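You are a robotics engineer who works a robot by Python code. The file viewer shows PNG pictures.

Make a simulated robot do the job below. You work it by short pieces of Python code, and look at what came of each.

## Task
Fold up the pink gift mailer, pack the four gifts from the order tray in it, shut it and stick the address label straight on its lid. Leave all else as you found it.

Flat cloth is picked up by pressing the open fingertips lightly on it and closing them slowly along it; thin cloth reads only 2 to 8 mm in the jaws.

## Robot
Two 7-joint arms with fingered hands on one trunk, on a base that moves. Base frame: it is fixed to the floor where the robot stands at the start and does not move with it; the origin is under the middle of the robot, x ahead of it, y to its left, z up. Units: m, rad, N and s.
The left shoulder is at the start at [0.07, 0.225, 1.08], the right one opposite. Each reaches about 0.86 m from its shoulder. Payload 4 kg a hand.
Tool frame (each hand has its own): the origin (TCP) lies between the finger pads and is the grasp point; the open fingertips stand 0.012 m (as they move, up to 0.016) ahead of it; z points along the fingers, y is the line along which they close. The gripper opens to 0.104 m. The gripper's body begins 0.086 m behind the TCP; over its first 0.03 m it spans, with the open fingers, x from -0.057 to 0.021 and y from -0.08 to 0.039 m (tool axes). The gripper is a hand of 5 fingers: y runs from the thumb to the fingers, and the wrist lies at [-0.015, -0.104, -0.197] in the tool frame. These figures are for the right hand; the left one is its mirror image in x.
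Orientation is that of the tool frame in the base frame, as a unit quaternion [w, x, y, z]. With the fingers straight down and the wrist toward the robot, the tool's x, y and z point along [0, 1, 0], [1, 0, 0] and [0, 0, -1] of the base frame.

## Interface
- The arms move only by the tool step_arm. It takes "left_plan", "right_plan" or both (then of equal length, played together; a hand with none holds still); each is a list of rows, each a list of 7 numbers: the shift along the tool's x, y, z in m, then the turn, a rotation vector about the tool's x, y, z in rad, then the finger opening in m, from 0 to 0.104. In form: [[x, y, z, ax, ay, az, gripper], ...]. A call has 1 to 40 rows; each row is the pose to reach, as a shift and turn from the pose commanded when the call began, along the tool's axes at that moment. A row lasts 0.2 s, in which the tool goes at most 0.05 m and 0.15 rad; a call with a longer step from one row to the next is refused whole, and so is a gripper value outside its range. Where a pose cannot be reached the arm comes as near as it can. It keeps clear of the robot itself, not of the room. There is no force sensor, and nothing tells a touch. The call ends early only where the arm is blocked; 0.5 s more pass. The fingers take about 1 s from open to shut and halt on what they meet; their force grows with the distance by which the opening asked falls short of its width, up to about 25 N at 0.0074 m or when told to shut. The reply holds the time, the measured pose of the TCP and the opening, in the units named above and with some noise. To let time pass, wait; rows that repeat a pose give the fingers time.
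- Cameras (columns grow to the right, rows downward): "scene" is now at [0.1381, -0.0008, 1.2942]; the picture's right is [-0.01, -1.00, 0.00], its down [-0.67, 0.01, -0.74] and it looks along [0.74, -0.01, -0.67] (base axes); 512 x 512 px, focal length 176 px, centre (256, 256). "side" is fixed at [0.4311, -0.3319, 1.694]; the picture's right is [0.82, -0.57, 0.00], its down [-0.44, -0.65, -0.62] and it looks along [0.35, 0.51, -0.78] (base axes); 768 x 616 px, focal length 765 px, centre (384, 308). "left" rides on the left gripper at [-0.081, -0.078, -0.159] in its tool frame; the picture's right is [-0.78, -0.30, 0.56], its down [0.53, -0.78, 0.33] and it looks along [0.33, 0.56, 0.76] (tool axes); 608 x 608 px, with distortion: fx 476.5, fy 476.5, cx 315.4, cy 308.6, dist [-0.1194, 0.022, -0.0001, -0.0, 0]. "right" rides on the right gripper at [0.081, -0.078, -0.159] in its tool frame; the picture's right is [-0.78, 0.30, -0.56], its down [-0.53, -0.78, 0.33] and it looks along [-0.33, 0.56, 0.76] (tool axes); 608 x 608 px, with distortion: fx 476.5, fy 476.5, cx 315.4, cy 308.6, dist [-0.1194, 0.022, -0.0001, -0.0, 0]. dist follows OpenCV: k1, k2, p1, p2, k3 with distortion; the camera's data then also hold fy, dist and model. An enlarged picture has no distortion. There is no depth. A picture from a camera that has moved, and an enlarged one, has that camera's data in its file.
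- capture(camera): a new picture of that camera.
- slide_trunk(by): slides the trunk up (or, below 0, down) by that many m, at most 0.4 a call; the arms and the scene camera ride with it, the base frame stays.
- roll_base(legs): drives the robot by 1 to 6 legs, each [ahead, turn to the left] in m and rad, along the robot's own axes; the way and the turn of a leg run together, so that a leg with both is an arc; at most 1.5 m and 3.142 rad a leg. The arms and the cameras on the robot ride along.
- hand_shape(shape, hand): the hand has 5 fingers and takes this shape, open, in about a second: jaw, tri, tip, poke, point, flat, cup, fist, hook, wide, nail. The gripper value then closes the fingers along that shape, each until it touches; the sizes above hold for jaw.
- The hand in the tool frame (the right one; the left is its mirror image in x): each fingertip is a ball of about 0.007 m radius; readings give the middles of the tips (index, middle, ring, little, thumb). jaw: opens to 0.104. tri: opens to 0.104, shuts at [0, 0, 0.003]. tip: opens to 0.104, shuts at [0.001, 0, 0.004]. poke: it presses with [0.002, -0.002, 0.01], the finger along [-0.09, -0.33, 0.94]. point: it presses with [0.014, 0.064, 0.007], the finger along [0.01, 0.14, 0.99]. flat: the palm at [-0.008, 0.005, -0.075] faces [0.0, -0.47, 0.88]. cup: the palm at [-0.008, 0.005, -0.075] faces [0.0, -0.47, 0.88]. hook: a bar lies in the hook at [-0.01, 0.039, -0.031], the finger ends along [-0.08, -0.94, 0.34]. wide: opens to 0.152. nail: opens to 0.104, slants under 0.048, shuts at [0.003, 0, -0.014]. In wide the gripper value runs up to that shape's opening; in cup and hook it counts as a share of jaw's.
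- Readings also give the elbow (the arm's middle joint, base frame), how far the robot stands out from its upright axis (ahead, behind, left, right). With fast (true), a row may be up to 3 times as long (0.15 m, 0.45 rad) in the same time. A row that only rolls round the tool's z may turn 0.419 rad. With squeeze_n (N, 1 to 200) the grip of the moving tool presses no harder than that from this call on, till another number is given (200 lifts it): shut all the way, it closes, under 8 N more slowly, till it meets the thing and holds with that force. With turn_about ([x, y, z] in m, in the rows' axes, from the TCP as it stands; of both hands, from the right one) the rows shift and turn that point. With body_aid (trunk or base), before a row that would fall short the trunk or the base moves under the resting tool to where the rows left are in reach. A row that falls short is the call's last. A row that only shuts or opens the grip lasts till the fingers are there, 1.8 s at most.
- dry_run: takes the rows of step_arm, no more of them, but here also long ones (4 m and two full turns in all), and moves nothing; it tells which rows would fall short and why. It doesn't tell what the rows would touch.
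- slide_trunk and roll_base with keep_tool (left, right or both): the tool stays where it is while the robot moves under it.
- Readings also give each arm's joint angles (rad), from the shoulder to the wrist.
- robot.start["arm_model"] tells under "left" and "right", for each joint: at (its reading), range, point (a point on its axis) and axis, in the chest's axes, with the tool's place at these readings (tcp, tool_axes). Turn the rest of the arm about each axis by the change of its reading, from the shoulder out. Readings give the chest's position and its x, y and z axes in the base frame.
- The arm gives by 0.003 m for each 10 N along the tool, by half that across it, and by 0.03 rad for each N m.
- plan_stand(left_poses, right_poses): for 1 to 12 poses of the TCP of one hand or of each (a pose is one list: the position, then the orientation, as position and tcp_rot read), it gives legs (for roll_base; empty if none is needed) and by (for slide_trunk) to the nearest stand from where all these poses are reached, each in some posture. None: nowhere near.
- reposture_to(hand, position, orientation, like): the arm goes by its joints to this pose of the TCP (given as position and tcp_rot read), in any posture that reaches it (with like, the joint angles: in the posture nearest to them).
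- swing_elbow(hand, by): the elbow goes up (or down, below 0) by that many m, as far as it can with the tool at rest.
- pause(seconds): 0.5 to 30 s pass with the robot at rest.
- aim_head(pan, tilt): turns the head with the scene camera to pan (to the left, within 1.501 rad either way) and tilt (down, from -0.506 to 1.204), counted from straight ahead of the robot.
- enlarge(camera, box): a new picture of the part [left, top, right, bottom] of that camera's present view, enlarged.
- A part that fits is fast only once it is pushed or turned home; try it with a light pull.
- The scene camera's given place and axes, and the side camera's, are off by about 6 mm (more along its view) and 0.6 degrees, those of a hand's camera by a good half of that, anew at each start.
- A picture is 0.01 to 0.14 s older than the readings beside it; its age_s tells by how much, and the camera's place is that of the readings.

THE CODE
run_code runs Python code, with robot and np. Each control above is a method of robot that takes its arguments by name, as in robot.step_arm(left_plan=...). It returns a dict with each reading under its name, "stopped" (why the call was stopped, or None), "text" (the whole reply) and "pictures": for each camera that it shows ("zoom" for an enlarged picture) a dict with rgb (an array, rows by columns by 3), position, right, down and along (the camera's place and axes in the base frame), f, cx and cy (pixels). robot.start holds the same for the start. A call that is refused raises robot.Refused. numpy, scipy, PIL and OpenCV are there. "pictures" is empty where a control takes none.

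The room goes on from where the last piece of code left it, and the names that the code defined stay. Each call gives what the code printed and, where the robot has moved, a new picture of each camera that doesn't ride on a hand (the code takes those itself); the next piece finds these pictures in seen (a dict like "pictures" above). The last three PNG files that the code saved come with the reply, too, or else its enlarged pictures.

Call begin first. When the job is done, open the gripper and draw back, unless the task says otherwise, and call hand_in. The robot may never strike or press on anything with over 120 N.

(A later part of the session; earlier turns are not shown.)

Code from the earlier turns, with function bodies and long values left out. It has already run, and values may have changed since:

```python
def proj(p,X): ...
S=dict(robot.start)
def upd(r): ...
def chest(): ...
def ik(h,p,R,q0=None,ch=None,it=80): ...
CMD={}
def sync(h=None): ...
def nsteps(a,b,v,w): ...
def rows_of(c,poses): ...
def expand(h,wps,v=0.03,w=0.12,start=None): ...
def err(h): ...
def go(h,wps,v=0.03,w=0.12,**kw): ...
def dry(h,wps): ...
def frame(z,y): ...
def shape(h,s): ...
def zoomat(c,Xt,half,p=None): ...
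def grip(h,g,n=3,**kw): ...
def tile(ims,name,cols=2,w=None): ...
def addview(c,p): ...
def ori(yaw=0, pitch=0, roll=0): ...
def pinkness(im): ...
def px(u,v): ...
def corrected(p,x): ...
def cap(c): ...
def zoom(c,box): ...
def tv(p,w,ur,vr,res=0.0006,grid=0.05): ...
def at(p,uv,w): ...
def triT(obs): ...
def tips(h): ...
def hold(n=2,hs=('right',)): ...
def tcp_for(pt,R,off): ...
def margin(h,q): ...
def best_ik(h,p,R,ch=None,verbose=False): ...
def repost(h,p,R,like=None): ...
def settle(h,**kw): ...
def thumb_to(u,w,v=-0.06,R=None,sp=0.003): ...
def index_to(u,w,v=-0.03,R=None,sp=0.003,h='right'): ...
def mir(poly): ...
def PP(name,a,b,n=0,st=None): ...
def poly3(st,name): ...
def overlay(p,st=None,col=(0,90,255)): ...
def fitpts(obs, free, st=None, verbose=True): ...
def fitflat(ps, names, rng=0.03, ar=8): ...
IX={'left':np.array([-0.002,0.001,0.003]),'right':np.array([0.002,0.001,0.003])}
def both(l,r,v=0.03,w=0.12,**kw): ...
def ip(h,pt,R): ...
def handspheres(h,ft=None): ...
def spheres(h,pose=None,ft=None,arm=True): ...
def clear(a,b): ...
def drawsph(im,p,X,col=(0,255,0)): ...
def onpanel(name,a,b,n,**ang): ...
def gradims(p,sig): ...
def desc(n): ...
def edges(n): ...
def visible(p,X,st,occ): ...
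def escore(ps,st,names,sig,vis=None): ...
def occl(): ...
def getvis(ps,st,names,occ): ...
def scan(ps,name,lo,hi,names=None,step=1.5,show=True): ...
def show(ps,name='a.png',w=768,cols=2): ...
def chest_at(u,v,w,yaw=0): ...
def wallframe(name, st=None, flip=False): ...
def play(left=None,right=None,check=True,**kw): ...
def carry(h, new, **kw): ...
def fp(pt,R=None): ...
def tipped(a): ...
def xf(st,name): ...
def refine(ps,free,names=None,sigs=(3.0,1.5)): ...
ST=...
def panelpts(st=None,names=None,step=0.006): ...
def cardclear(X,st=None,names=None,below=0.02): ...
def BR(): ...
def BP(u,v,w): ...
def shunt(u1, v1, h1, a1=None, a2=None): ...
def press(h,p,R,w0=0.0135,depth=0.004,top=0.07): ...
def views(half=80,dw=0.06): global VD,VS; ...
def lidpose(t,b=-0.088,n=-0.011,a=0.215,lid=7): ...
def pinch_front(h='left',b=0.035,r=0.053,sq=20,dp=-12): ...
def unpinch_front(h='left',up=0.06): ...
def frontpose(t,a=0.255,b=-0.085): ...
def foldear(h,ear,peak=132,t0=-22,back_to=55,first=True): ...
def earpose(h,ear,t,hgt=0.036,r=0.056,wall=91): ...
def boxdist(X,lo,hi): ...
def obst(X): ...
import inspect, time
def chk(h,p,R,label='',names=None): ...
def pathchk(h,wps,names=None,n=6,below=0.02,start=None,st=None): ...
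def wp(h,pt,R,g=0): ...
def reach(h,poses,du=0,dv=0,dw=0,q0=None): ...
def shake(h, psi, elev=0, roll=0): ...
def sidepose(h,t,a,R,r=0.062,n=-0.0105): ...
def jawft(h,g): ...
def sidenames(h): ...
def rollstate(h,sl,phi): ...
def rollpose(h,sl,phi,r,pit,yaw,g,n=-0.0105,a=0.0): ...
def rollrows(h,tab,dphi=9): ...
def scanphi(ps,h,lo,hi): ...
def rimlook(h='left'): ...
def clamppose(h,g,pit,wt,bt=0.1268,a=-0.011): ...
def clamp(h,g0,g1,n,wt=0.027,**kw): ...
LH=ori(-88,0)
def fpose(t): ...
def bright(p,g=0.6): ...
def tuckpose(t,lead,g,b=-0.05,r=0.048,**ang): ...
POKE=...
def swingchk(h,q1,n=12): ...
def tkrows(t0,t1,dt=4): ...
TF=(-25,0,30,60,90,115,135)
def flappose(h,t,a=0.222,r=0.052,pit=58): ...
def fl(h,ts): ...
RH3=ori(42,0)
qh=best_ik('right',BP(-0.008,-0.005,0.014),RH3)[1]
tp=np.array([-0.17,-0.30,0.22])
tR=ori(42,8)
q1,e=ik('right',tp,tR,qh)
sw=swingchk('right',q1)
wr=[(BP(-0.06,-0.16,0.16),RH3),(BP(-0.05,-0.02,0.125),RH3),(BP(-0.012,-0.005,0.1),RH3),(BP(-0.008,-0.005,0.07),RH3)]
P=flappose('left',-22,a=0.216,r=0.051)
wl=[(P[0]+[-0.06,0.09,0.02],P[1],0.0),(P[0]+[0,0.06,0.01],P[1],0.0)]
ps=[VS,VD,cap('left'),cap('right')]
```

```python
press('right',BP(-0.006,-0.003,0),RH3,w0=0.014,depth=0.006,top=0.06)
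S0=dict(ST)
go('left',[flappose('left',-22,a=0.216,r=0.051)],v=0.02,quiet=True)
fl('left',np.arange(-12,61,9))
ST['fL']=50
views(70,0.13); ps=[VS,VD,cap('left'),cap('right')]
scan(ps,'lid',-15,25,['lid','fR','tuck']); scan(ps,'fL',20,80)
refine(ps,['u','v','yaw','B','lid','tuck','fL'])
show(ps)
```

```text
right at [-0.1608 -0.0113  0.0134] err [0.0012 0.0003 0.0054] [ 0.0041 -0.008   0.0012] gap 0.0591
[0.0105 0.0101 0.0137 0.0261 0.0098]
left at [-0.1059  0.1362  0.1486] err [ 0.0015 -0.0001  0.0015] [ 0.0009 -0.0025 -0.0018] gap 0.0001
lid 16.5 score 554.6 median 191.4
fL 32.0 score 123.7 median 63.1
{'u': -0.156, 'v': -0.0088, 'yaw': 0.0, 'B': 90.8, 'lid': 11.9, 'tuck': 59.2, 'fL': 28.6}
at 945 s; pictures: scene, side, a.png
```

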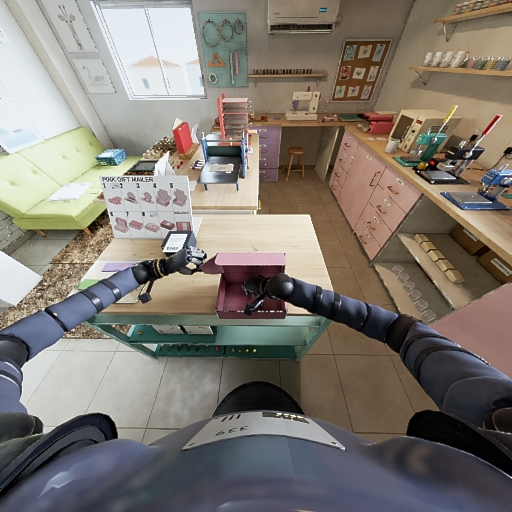

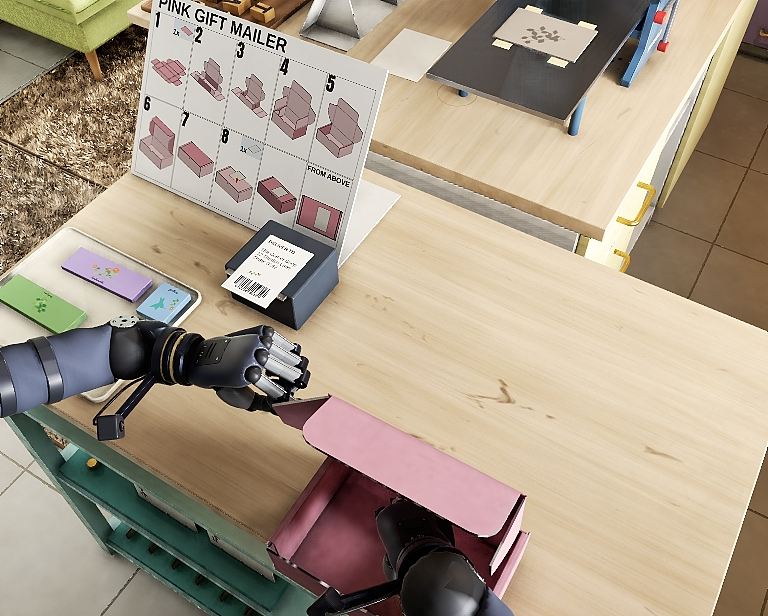

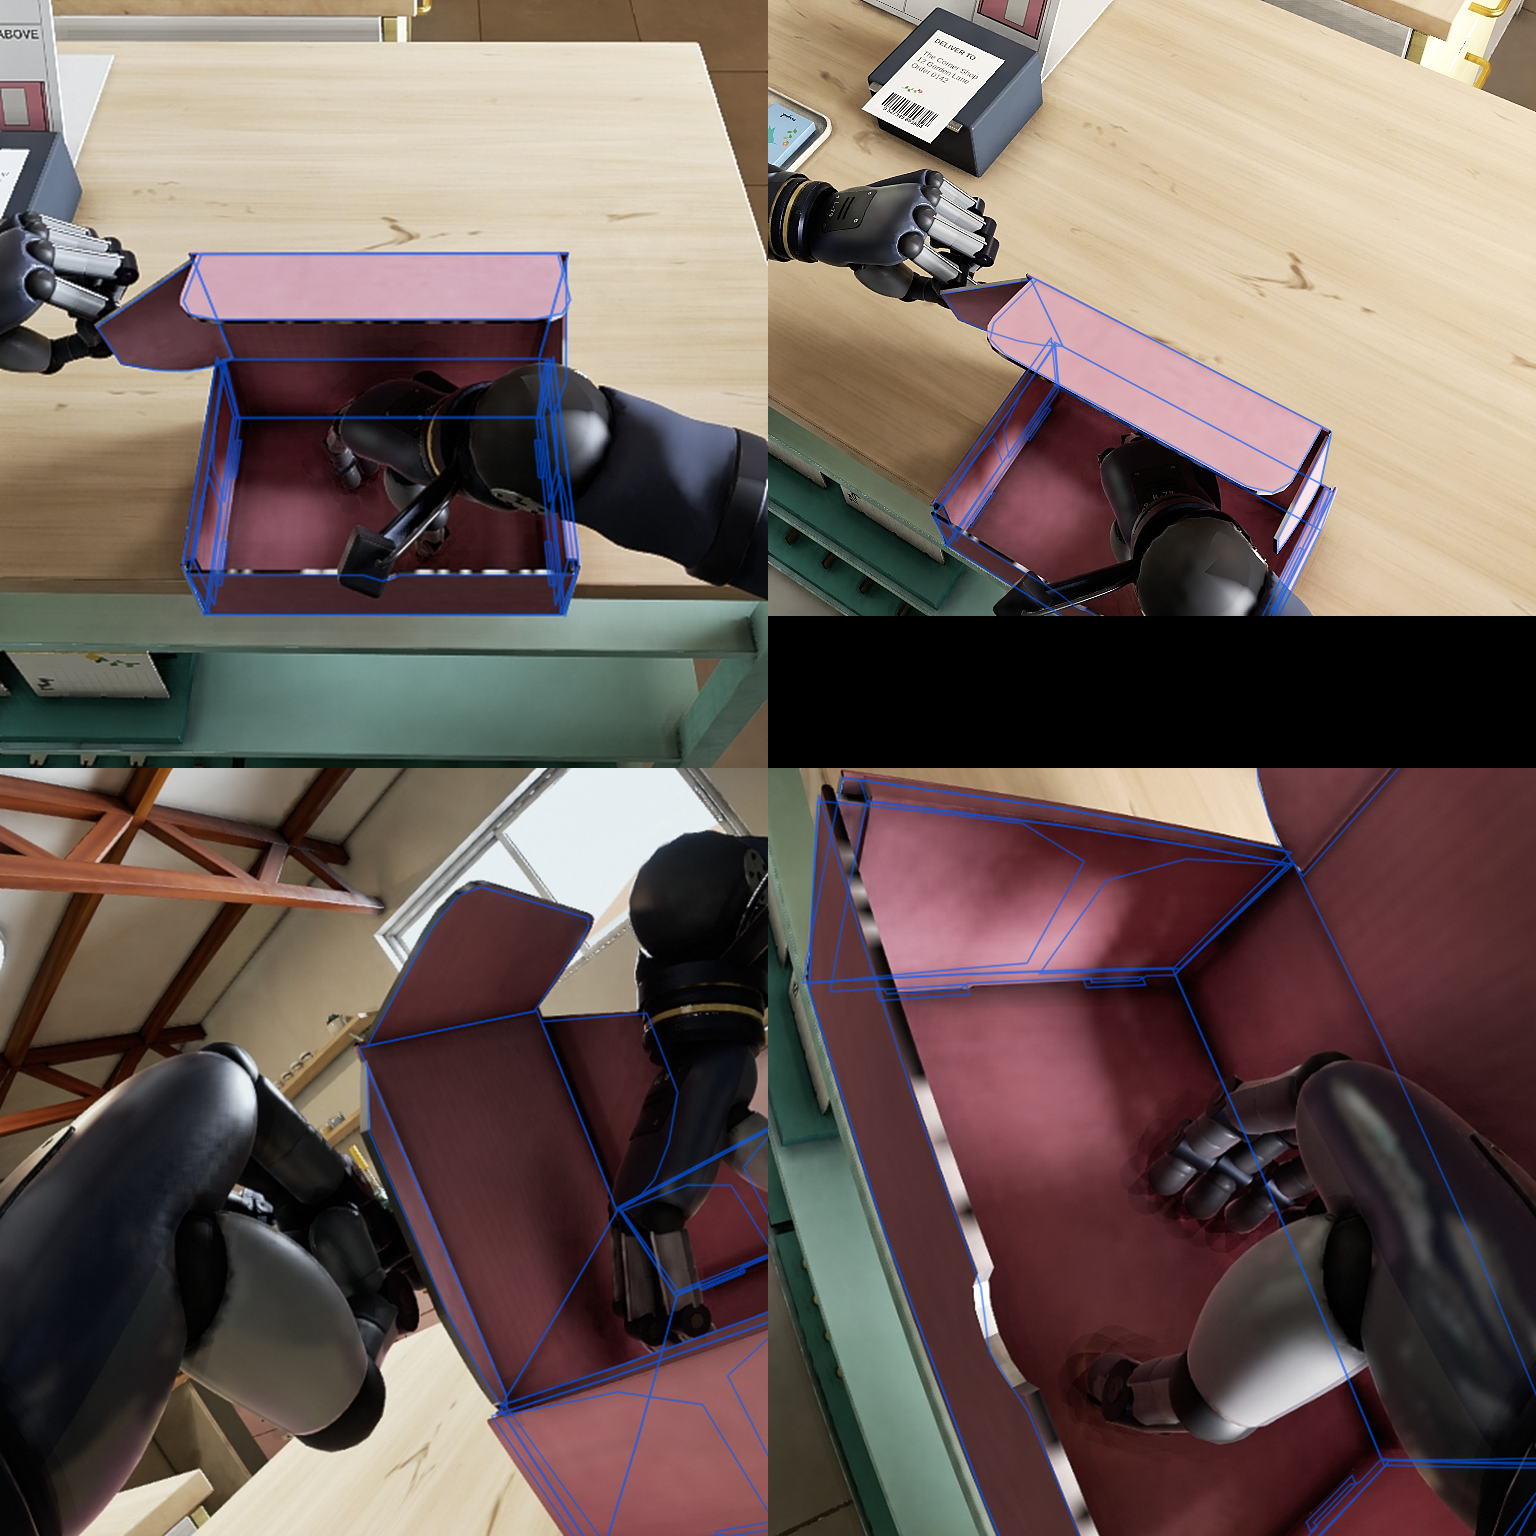

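```python
Sa=dict(ST)
def flp(h,t,B,lid,a=0.214,r=0.053):
    sv_=dict(ST); ST.update(B=B,lid=lid); P=flappose(h,t,a=a,r=r); ST.update(sv_); return P
print(tips('left')[0],PP('fL',0.216,0.107+0.038,-0.0105))
R0=CMD['left'][1]
def flp2(t):
    k=np.clip((t-29)/(110-29),0,1); P=flp('left',t,Sa['B']+(87.5-Sa['B'])*k,Sa['lid']+(0-Sa['lid'])*k); return P
P=flp2(27); go('left',[P],v=0.006,w=0.05)
play(left=[flp2(t) for t in np.arange(34,76,5)])
ST.update(fL=70,lid=6,B=89)
views(70,0.13); ps=[VS,VD,cap('left'),cap('right')]
scan(ps,'lid',-15,30,['lid','fR','tuck']); scan(ps,'fL',20,100)
refine(ps,['u','v','yaw','B','lid','tuck','fL'])
show(ps)
```

```text
[-0.1087  0.1349  0.1465] [-0.1038  0.1367  0.14  ]
left at [-0.1042  0.151   0.138 ] err [ 0.002  -0.0026  0.0002] [-0.0016 -0.0073 -0.0026] gap 0.0001
left at [-0.1281  0.1269  0.139 ] err [ 0.001  -0.      0.0002] [ 0.0019 -0.0016 -0.0088] gap 0.0001
lid 9.0 score 605.4 median 271.8
fL 69.5 score 142.8 median 88.3
{'u': -0.1562, 'v': -0.0083, 'yaw': -0.1, 'B': 89.8, 'lid': 7.8, 'tuck': 58.8, 'fL': 70.2}
at 948 s; pictures: scene, side, a.png
```

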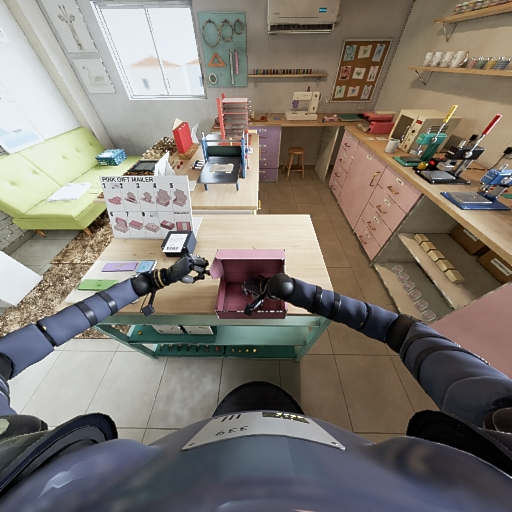

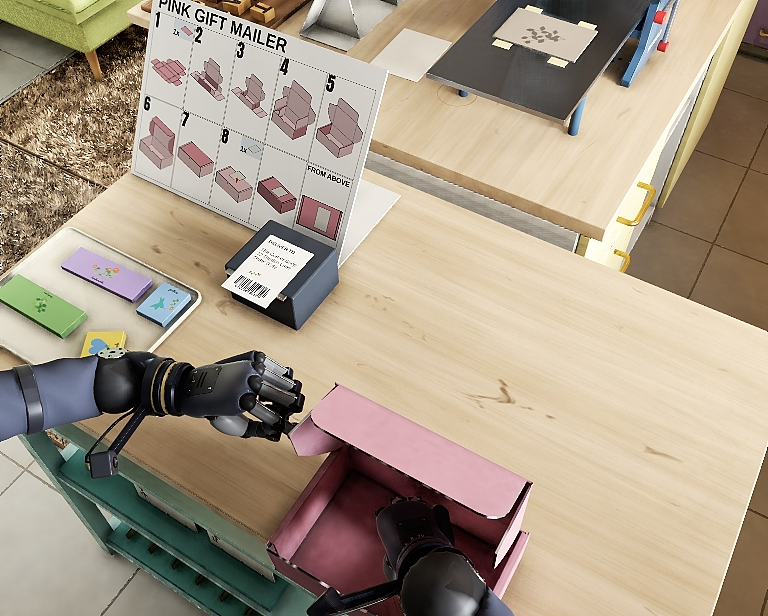

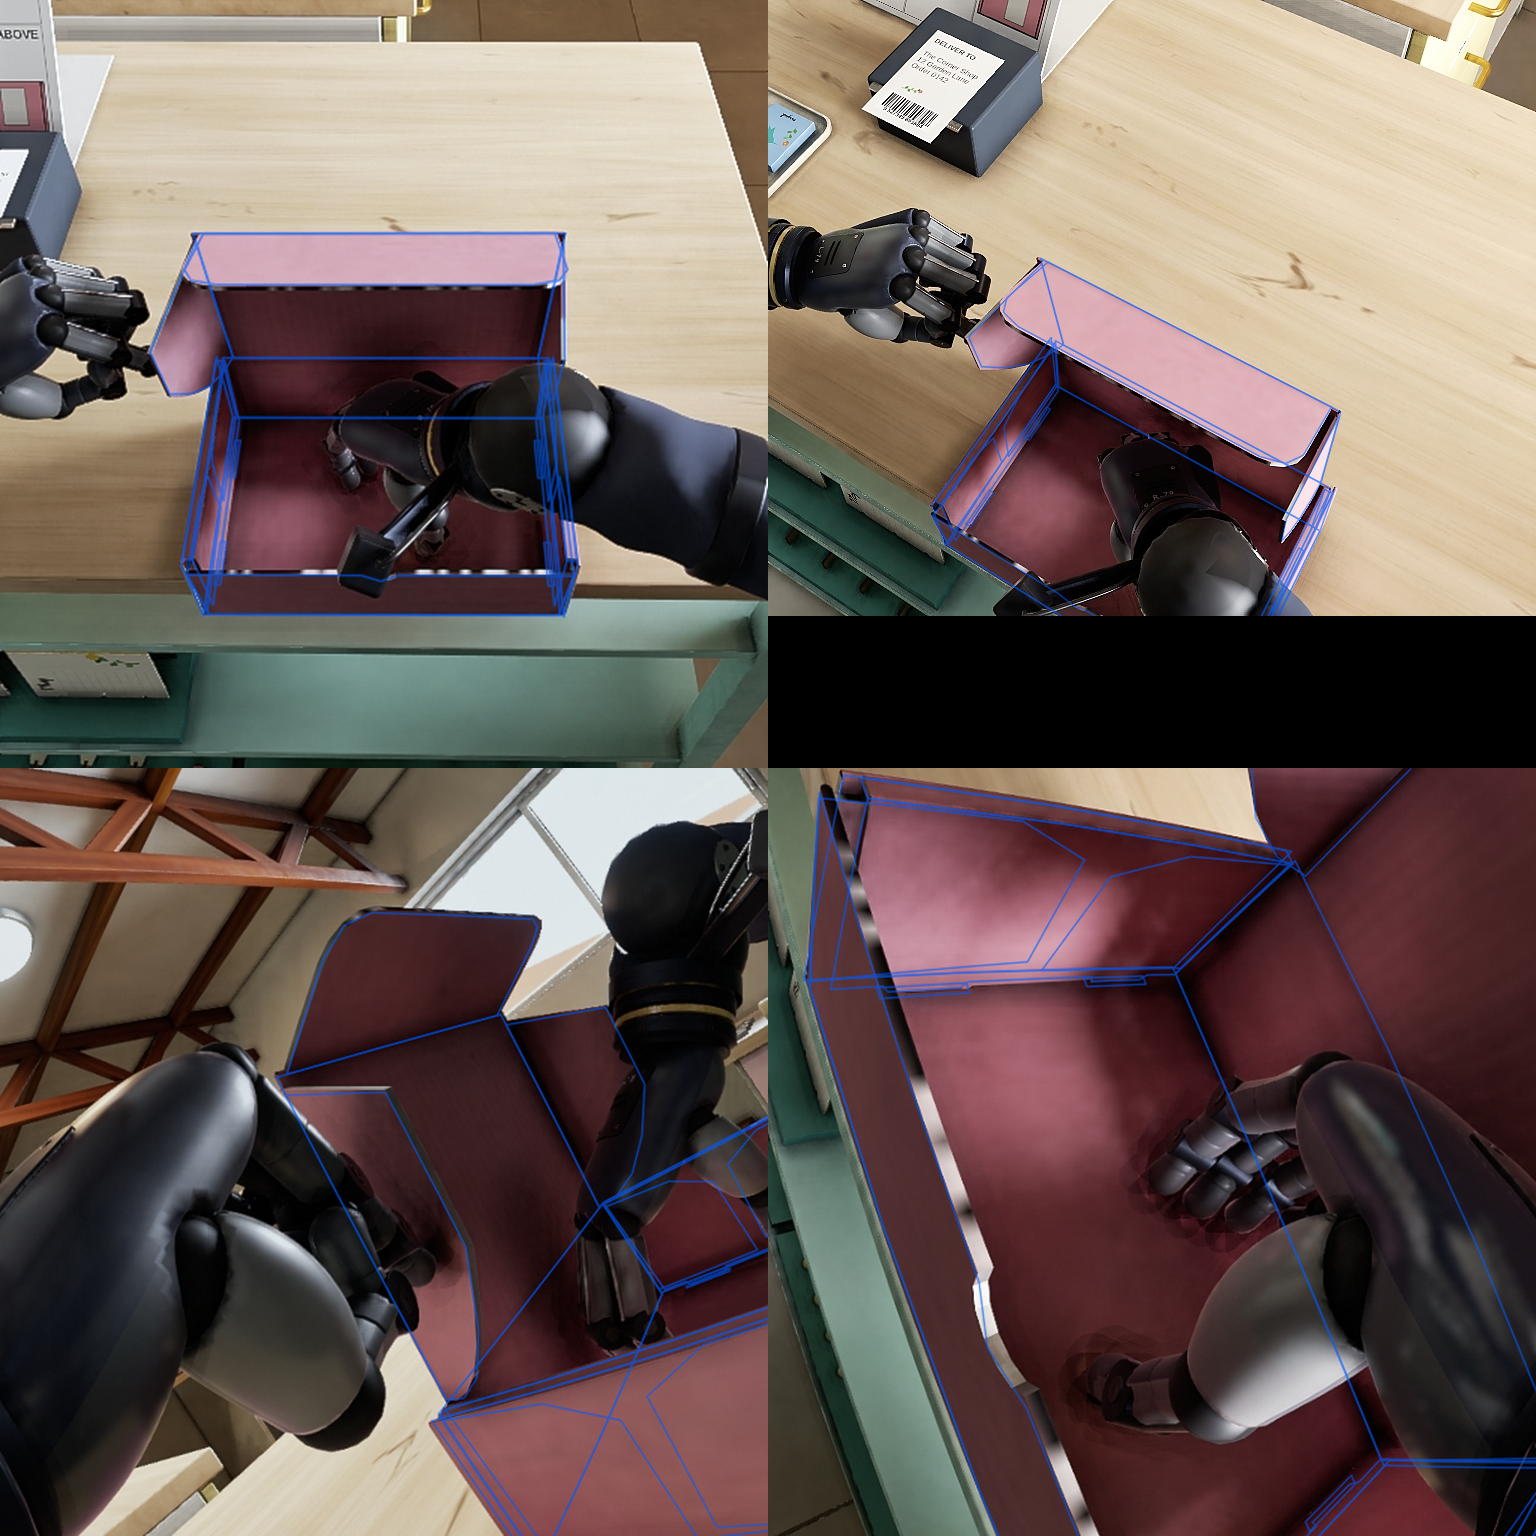

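```python
def flp3(t):
    return flp('left',t,np.interp(t,[74,120],[89.3,87.5]),np.interp(t,[74,120,140],[6.5,0,-1]),a=0.216,r=np.interp(t,[74,100],[0.053,0.050]))
play(left=[flp3(t) for t in list(np.arange(81,133,7))+[133,133]])
ST.update(fL=128,lid=0,B=87.5)
views(70,0.13); ps=[VS,VD,cap('left'),cap('right')]
scan(ps,'lid',-15,30,['lid','fR','tuck']); scan(ps,'fL',100,150)
refine(ps,['u','v','yaw','B','lid','tuck','fL'])
show(ps)
```

```text
left at [-0.1161  0.0768  0.147 ] err [0.0003 0.0002 0.0002] [-0.0055 -0.006  -0.0039] gap 0.0001
lid 1.5 score 598.6 median 270.2
fL 133.0 score 121.7 median 89.3
{'u': -0.156, 'v': -0.0088, 'yaw': 0.1, 'B': 90.0, 'lid': -2.5, 'tuck': 59.1, 'fL': 134.1}
at 951 s; pictures: scene, side, a.png
```

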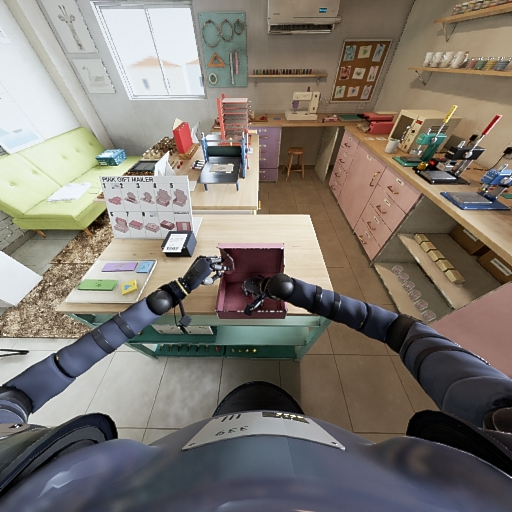

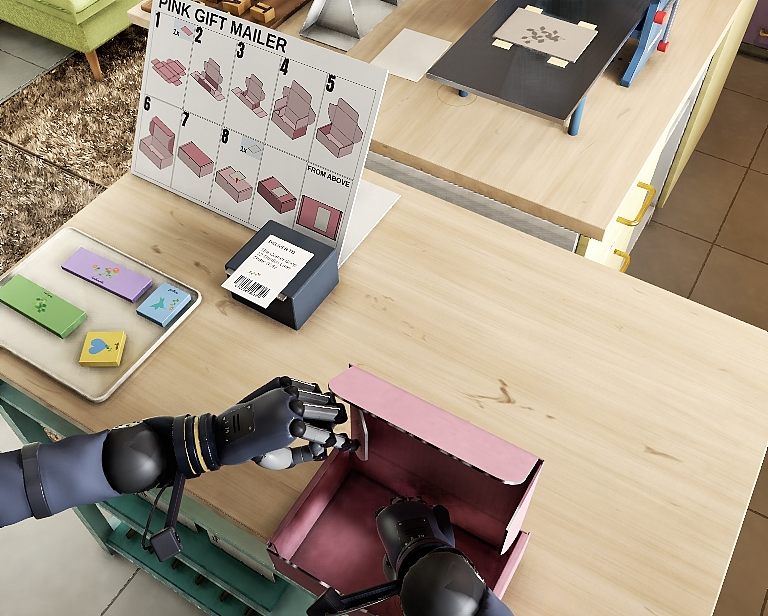

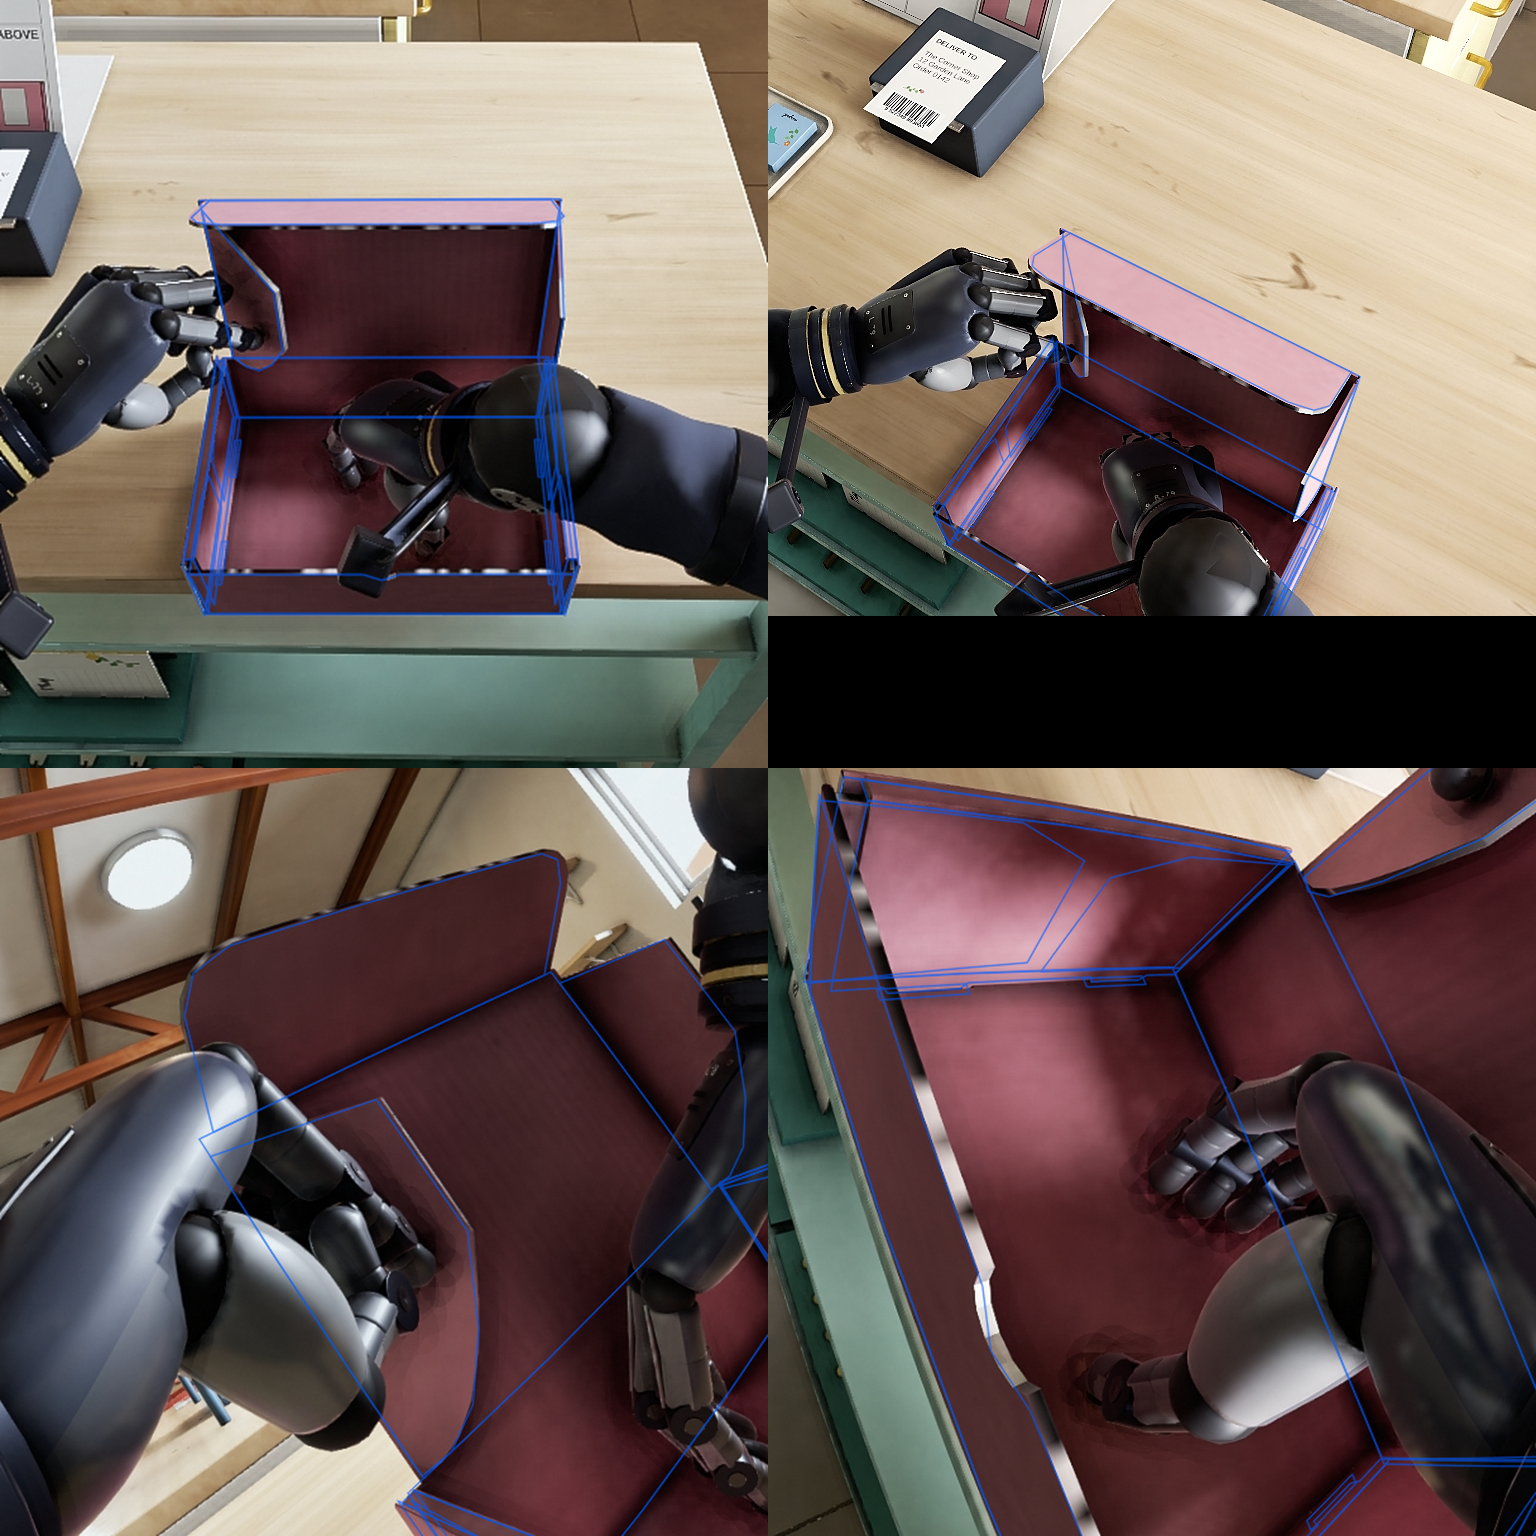

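```python
play(left=[flp3(t) for t in [136,136]+list(np.arange(126,61,-10))])
ST.update(fL=89)
views(70,0.13); ps=[VS,VD,cap('left'),cap('right')]
scan(ps,'lid',-15,30,['lid','fR','tuck']); scan(ps,'fL',70,110,step=1)
refine(ps,['u','v','yaw','F','B','lid','tuck','fL','fR'])
show(ps)
```

```text
left at [-0.1259  0.1343  0.1397] err [ 0.0016  0.0011 -0.0001] [ 0.0022 -0.0047 -0.0049] gap 0.0001
lid -1.5 score 632.3 median 306.2
fL 95.0 score 160.6 median 124.9
{'u': -0.1562, 'v': -0.0084, 'yaw': -0.0, 'F': 85.1, 'B': 89.8, 'lid': -0.9, 'tuck': 59.4, 'fL': 95.3, 'fR': 91.9}
at 953 s; pictures: scene, side, a.png
```

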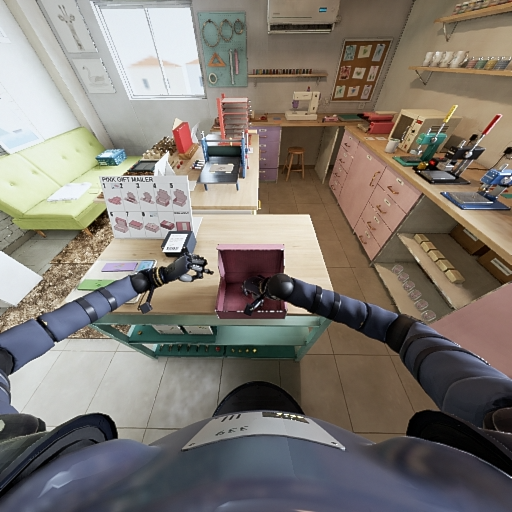

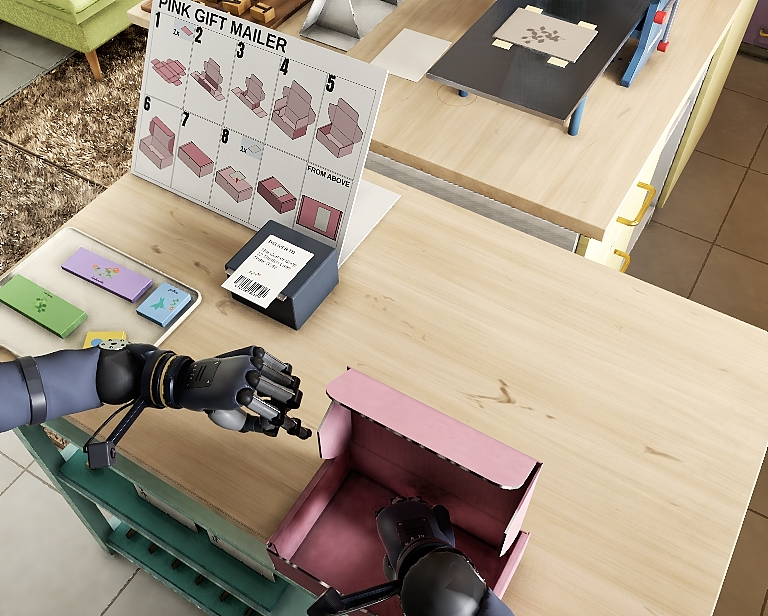

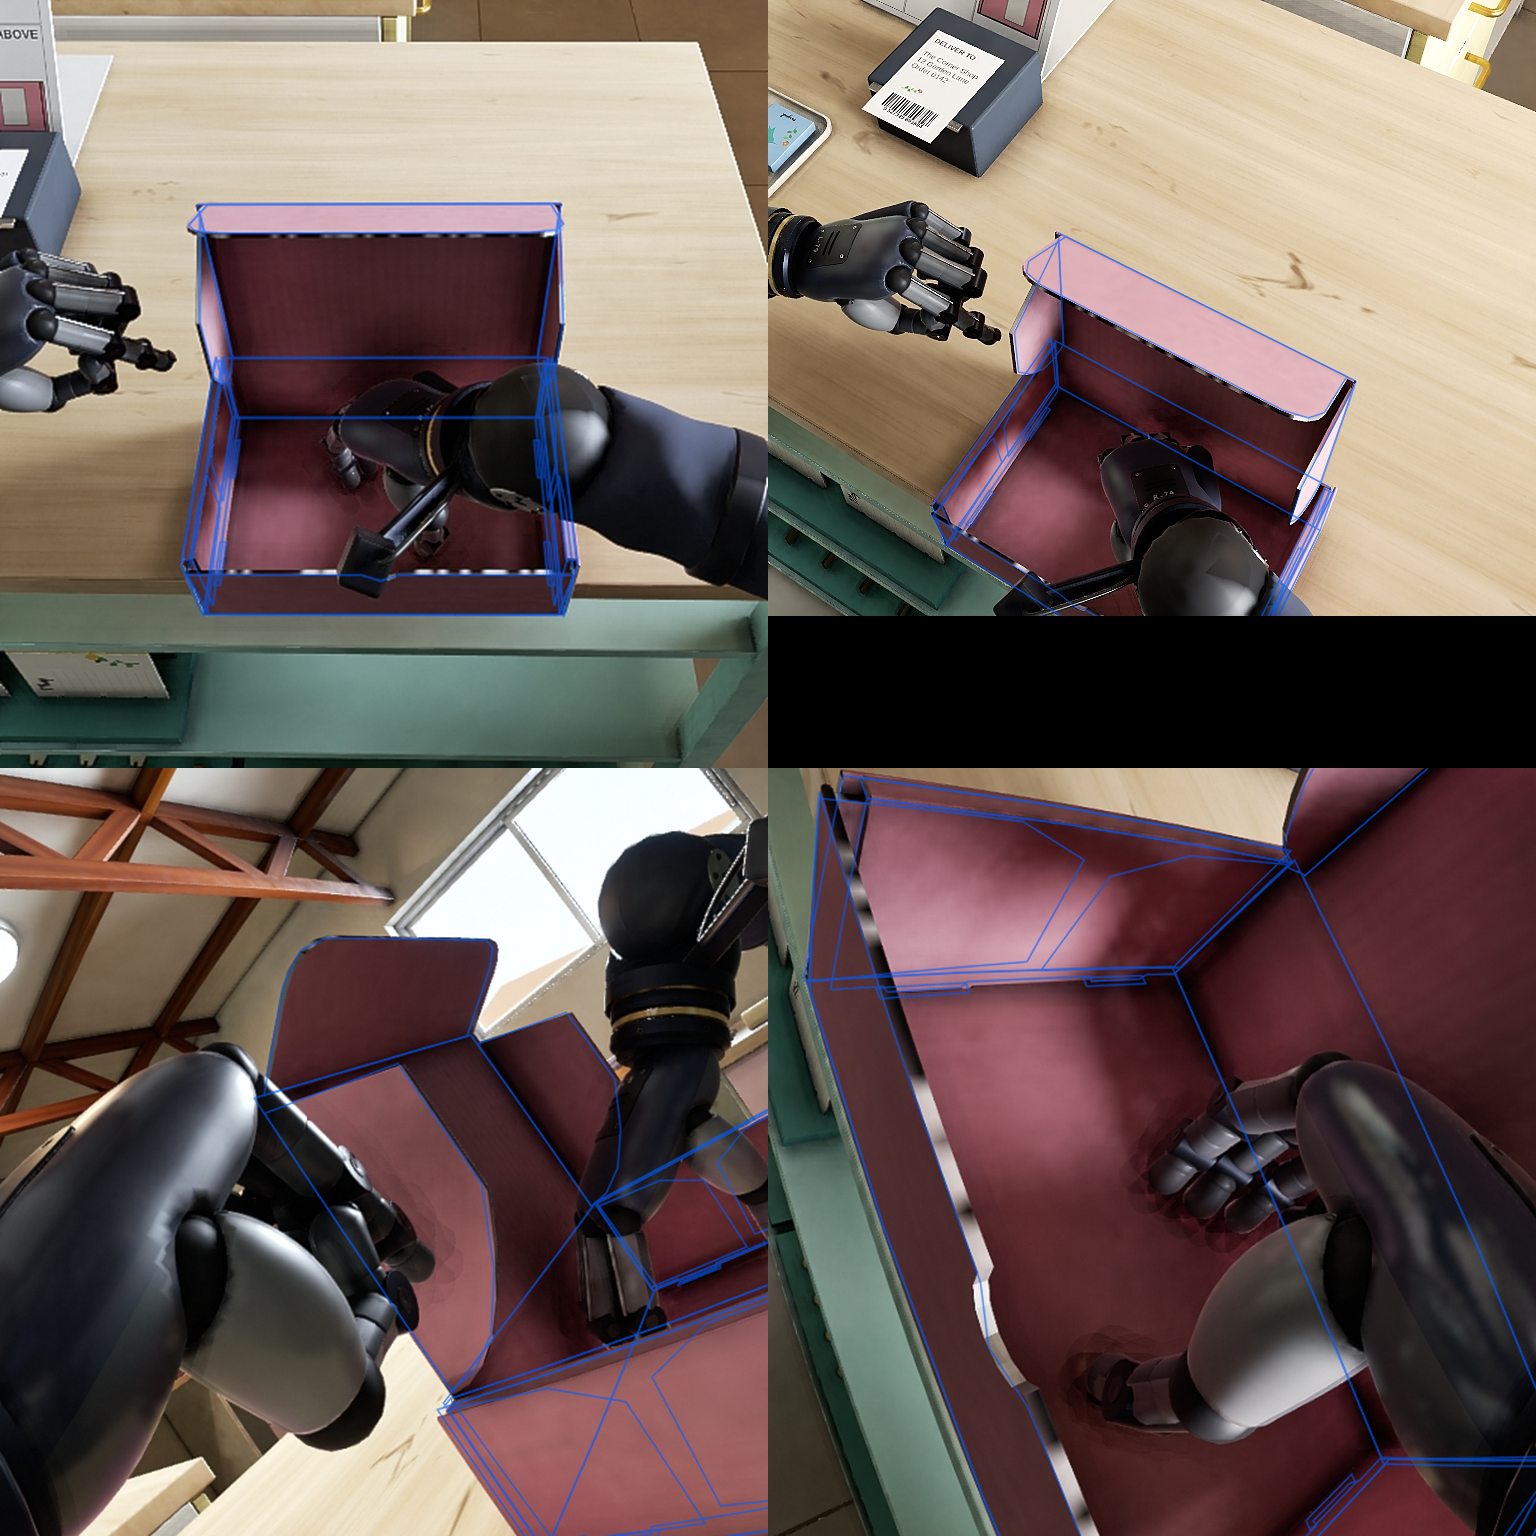

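```python
go('left',[(CMD['left'][0]+[-0.02,0.06,0.02],None),([-0.2,0.30,0.22],ori(-45,35))],v=0.03,quiet=True)
wr=[(BP(-0.006,-0.003,0.03),RH3),(BP(-0.015,-0.003,0.09),RH3),(BP(-0.06,0.005,0.125),ori(15,0),0.045)]
pathchk('right',wr); go('right',wr,v=0.025)
Rw=BR()@ori(0,-3); pw=PP('F',-0.076-0.045,0.012,-0.0015)
print(dry('right',[(pw+[0,0,0.06],Rw,0.045),(pw,Rw,0.045),(pw+[0.066,0.03,0],Rw,0.0)]).split('\n')[0] if False else '')
go('right',[(pw+[0,0,0.06],Rw,0.045)],quiet=True); settle('right',quiet=True)
go('right',[(pw,Rw)],v=0.012); grip('right',0.0,n=4,squeeze_n=12)
carry('right',dict(u=-0.09,v=0.02,yaw=0),v=0.008)
grip('right',0.04,n=3); go('right',[(CMD['right'][0]+[-0.003,0,0.07],None)],v=0.02,quiet=True)
go('right',[([-0.2,-0.2,0.2],ori(30,15))],v=0.03)
views(70,0.1); ps=[VS,VD,cap('left'),cap('right')]
refine(ps,['u','v','yaw','F','B','lid','tuck','fL','fR'])
show(ps)
```

```text
right seg 0 {'table': (0.006, np.float64(0.17)), 'floor': (0.003, np.float64(0.17), 10), 'B': (0.014, np.float64(0.17), 58)}
right seg 1 {'table': (0.028, np.float64(0.17)), 'B': (0.018, np.float64(0.17), 58)}
right seg 2 {}
right at [-0.2181 -0.0042  0.124 ] err [-0.0019 -0.0009 -0.001 ] [-0.0002 -0.0028 -0.0012] gap 0.0452

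right at [-0.2379  0.0048  0.0468] err [-0.0005  0.0012 -0.0014] [-0.0052  0.0038 -0.0007] gap 0.0453
right at [-0.1716  0.0327  0.0478] err [-0.0003  0.0007 -0.0004] [-0.007   0.0026 -0.0043] gap 0.0029
right hand would fall short: row 8, 9 (row 8: joint 4 at its end (1 is at the shoulder); short by 0.007 m and 0.017 rad; the last pose is in reach with the trunk moved by 0.05 m; with body_aid the robot looks for a place from which the rows are in reach)
Traceback (most recent call last):
  File "code149", line 10, in <module>
    go('right',[([-0.2,-0.2,0.2],ori(30,15))],v=0.03)
    ~~^^^^^^^^^^^^^^^^^^^^^^^^^^^^^^^^^^^^^^^^^^^^^^^
  File "code10", line 91, in go
    def go(h,wps,v=0.03,w=0.12,**kw): return play(**{h:expand(h,wps,v,w)},**kw)
                                             ~~~~^^^^^^^^^^^^^^^^^^^^^^^^^^^^^^
  File "code39", line 13, in play
    print(t.split('\n')[0]); raise RuntimeError('dry run falls short; nothing moved')
                             ^^^^^^^^^^^^^^^^^^^^^^^^^^^^^^^^^^^^^^^^^^^^^^^^^^^^^^^^
RuntimeError: dry run falls short; nothing moved
at 969 s; pictures: scene, side
```

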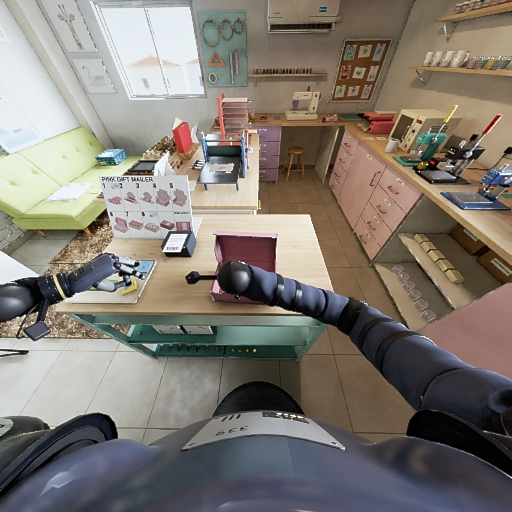

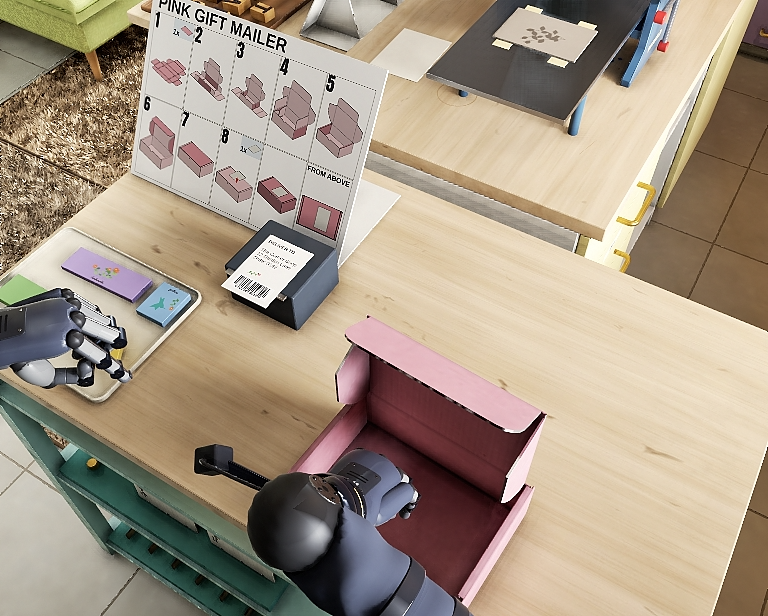

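```python
wr=[([-0.19,-0.08,0.125],ori(15,5)),([-0.13,-0.27,0.14],ori(30,10))]
pathchk('right',wr)
both([([-0.17,0.27,0.24],ori(-45,30))],wr[:1],v=0.03); go('right',wr[1:],v=0.03)
views(70,0.1); ps=[VS,VD,cap('right')]
refine(ps,['u','v','yaw','F','B','lid','tuck','fL','fR'])
z1=zoom('side',[0,220,210,400])
upd(robot.aim_head(pan=0.7,tilt=0.8))
z2=zoomat('scene',np.array([-0.05,0.57,0.01]),42)
tile([z1,z2],'a.png',w=900); 
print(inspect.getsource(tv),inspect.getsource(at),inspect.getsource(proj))
```

```text
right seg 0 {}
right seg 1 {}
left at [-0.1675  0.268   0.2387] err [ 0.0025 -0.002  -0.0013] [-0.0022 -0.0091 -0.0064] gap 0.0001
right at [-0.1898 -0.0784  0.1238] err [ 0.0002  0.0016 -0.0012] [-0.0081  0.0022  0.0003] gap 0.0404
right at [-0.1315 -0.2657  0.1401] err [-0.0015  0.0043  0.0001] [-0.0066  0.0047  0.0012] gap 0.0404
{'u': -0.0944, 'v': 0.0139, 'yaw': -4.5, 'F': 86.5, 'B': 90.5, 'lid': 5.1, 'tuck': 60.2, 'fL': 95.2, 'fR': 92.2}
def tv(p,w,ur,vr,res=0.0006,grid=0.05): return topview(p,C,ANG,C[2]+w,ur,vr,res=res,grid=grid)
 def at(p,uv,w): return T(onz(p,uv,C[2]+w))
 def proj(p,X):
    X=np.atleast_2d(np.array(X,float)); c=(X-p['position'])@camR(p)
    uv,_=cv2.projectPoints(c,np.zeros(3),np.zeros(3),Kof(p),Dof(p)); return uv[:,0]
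at 975 s; pictures: scene, side, a.png
```

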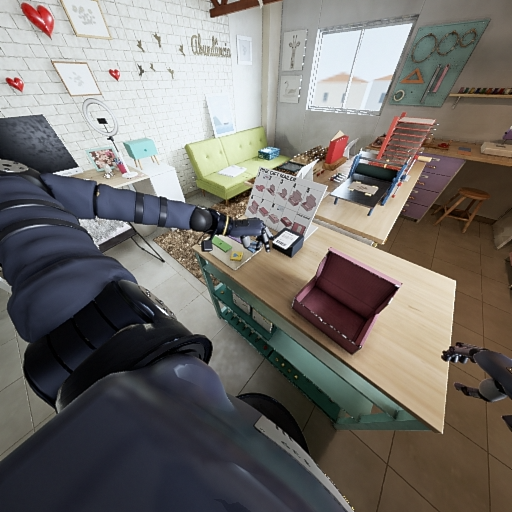

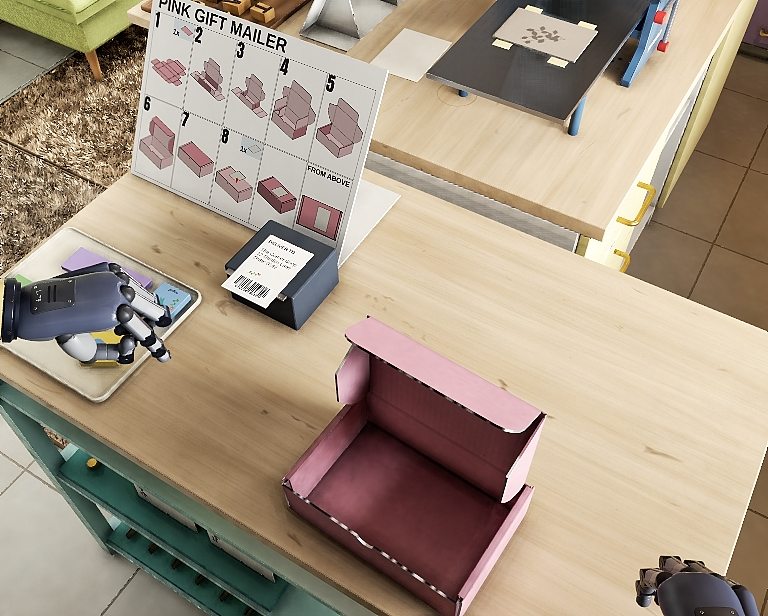

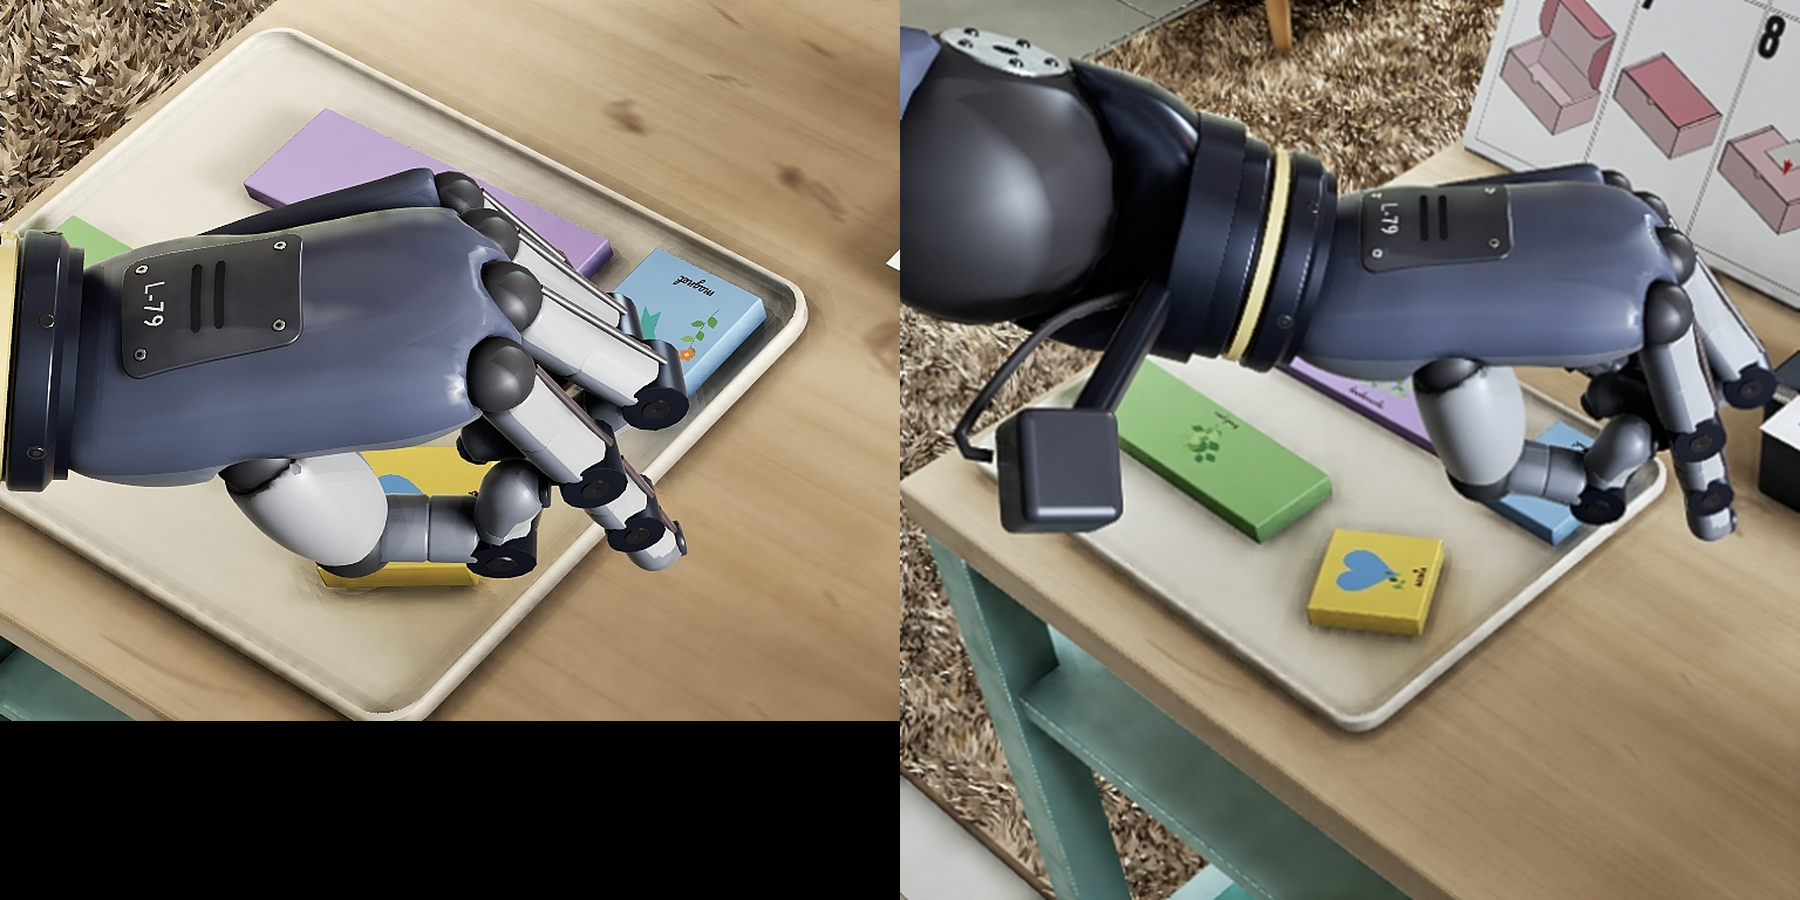

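```python
qh=best_ik('left',np.array([-0.05,0.55,0.03]),ori(0,0),verbose=True)
print(S['left_joint angles'],chest()[0])
tp=np.array([-0.1,0.33,0.24]); tR=ori(0,8); q1,e=ik('left',tp,tR,qh[1]); print(q1,e)
sw=swingchk('left',q1); print(sw)
for du,dv in ((0,0),(0.04,0),(0,0.1),(0.03,0.12)):
    print(du,dv,reach('left',[([0,0.58,0.02],ori(0,0)),([0,0.58,0.13],ori(0,0)),([-0.095,0.62,0.13],ori(0,0)),([-0.105,0.495,0.02],ori(-35,0)),([-0.16,0.25,0.13],ori(0,0)),(BP(-0.06,0,0.12),ori(-4,0)),(BP(0,0,0.015),ori(-4,0))],du,dv,0,q0=qh[1]))
```

```text
[ 0.4701  0.9264 -0.2294  1.0225  1.1607 -0.9221 -0.4008] 4.7 [-0.4433  0.4536  0.252 ]
[ 0.5422  1.032  -0.4995  1.0226  1.3343 -0.8083 -0.3505] 4.6 [-0.4457  0.4709  0.2801]
[ 0.4809  0.6501  0.2852  1.0225  0.7479 -1.1627 -0.5972] 5.6 [-0.4145  0.397   0.2021]
[ 0.6422  1.0996 -0.7415  1.0225  1.4704 -0.7213 -0.3293] 4.9 [-0.4437  0.4805  0.3023]
[ 0.5707  1.0569 -0.5776  1.0236  1.3792 -0.7784 -0.3403] 4.7 [-0.4455  0.4745  0.2876]
[ 0.6707  1.1127 -0.8009  1.0224  1.5019 -0.702  -0.3268] 4.9 [-0.4429  0.4822  0.3073]
[ 0.6852  0.3615  0.8308  1.0225  0.2215 -1.3321 -0.9331] 6.7 [-0.3481  0.3241  0.1968]
[ 0.58    1.0631 -0.6     1.0227 -1.7485  0.7703  2.8019] 13.5 [-0.4453  0.4754  0.2897]
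[0.176, 1.827, -0.586, 2.128, 0.18, 0.323, 1.251] [-0.6165 -0.0344  0.4231]
[ 0.5338  1.2826 -0.3983  2.1002  0.9635 -1.1871  0.6627] 2.339159791757498e-05
{'disp': 0.189, 'tray': 0.228, 'board': 0.218, 'table': 0.229, 'other': 0.463}
0 0 [(0.0, 0.37, 4), (0.0, 0.73, 4), (0.0, 1.02, 4), (0.0, 1.0, 6), (0.0, 0.25, 4), (0.0, 0.24, 6), (0.0, 0.62, 6)]
0.04 0 [(0.0, 0.74, 4), (0.0, 0.97, 4), (0.0, 1.11, 5), (0.0, 1.02, 5), (0.0, 0.12, 4), (0.0, 0.16, 6), (0.0, 0.56, 6)]
0 0.1 [(0.0, 1.0, 4), (0.0, 0.98, 6), (0.0, 1.03, 4), (0.0, 1.05, 4), (0.0, 0.22, 4), (0.0, 0.19, 6), (0.0, 0.5, 2)]
0.03 0.12 [(0.0, 1.21, 4), (0.0, 0.99, 6), (0.0, 0.87, 4), (0.0, 0.89, 4), (0.0, 0.14, 4), (0.0, 0.12, 6), (0.0, 0.46, 2)]
at 975 s; pictures: none, as the robot has not moved
```

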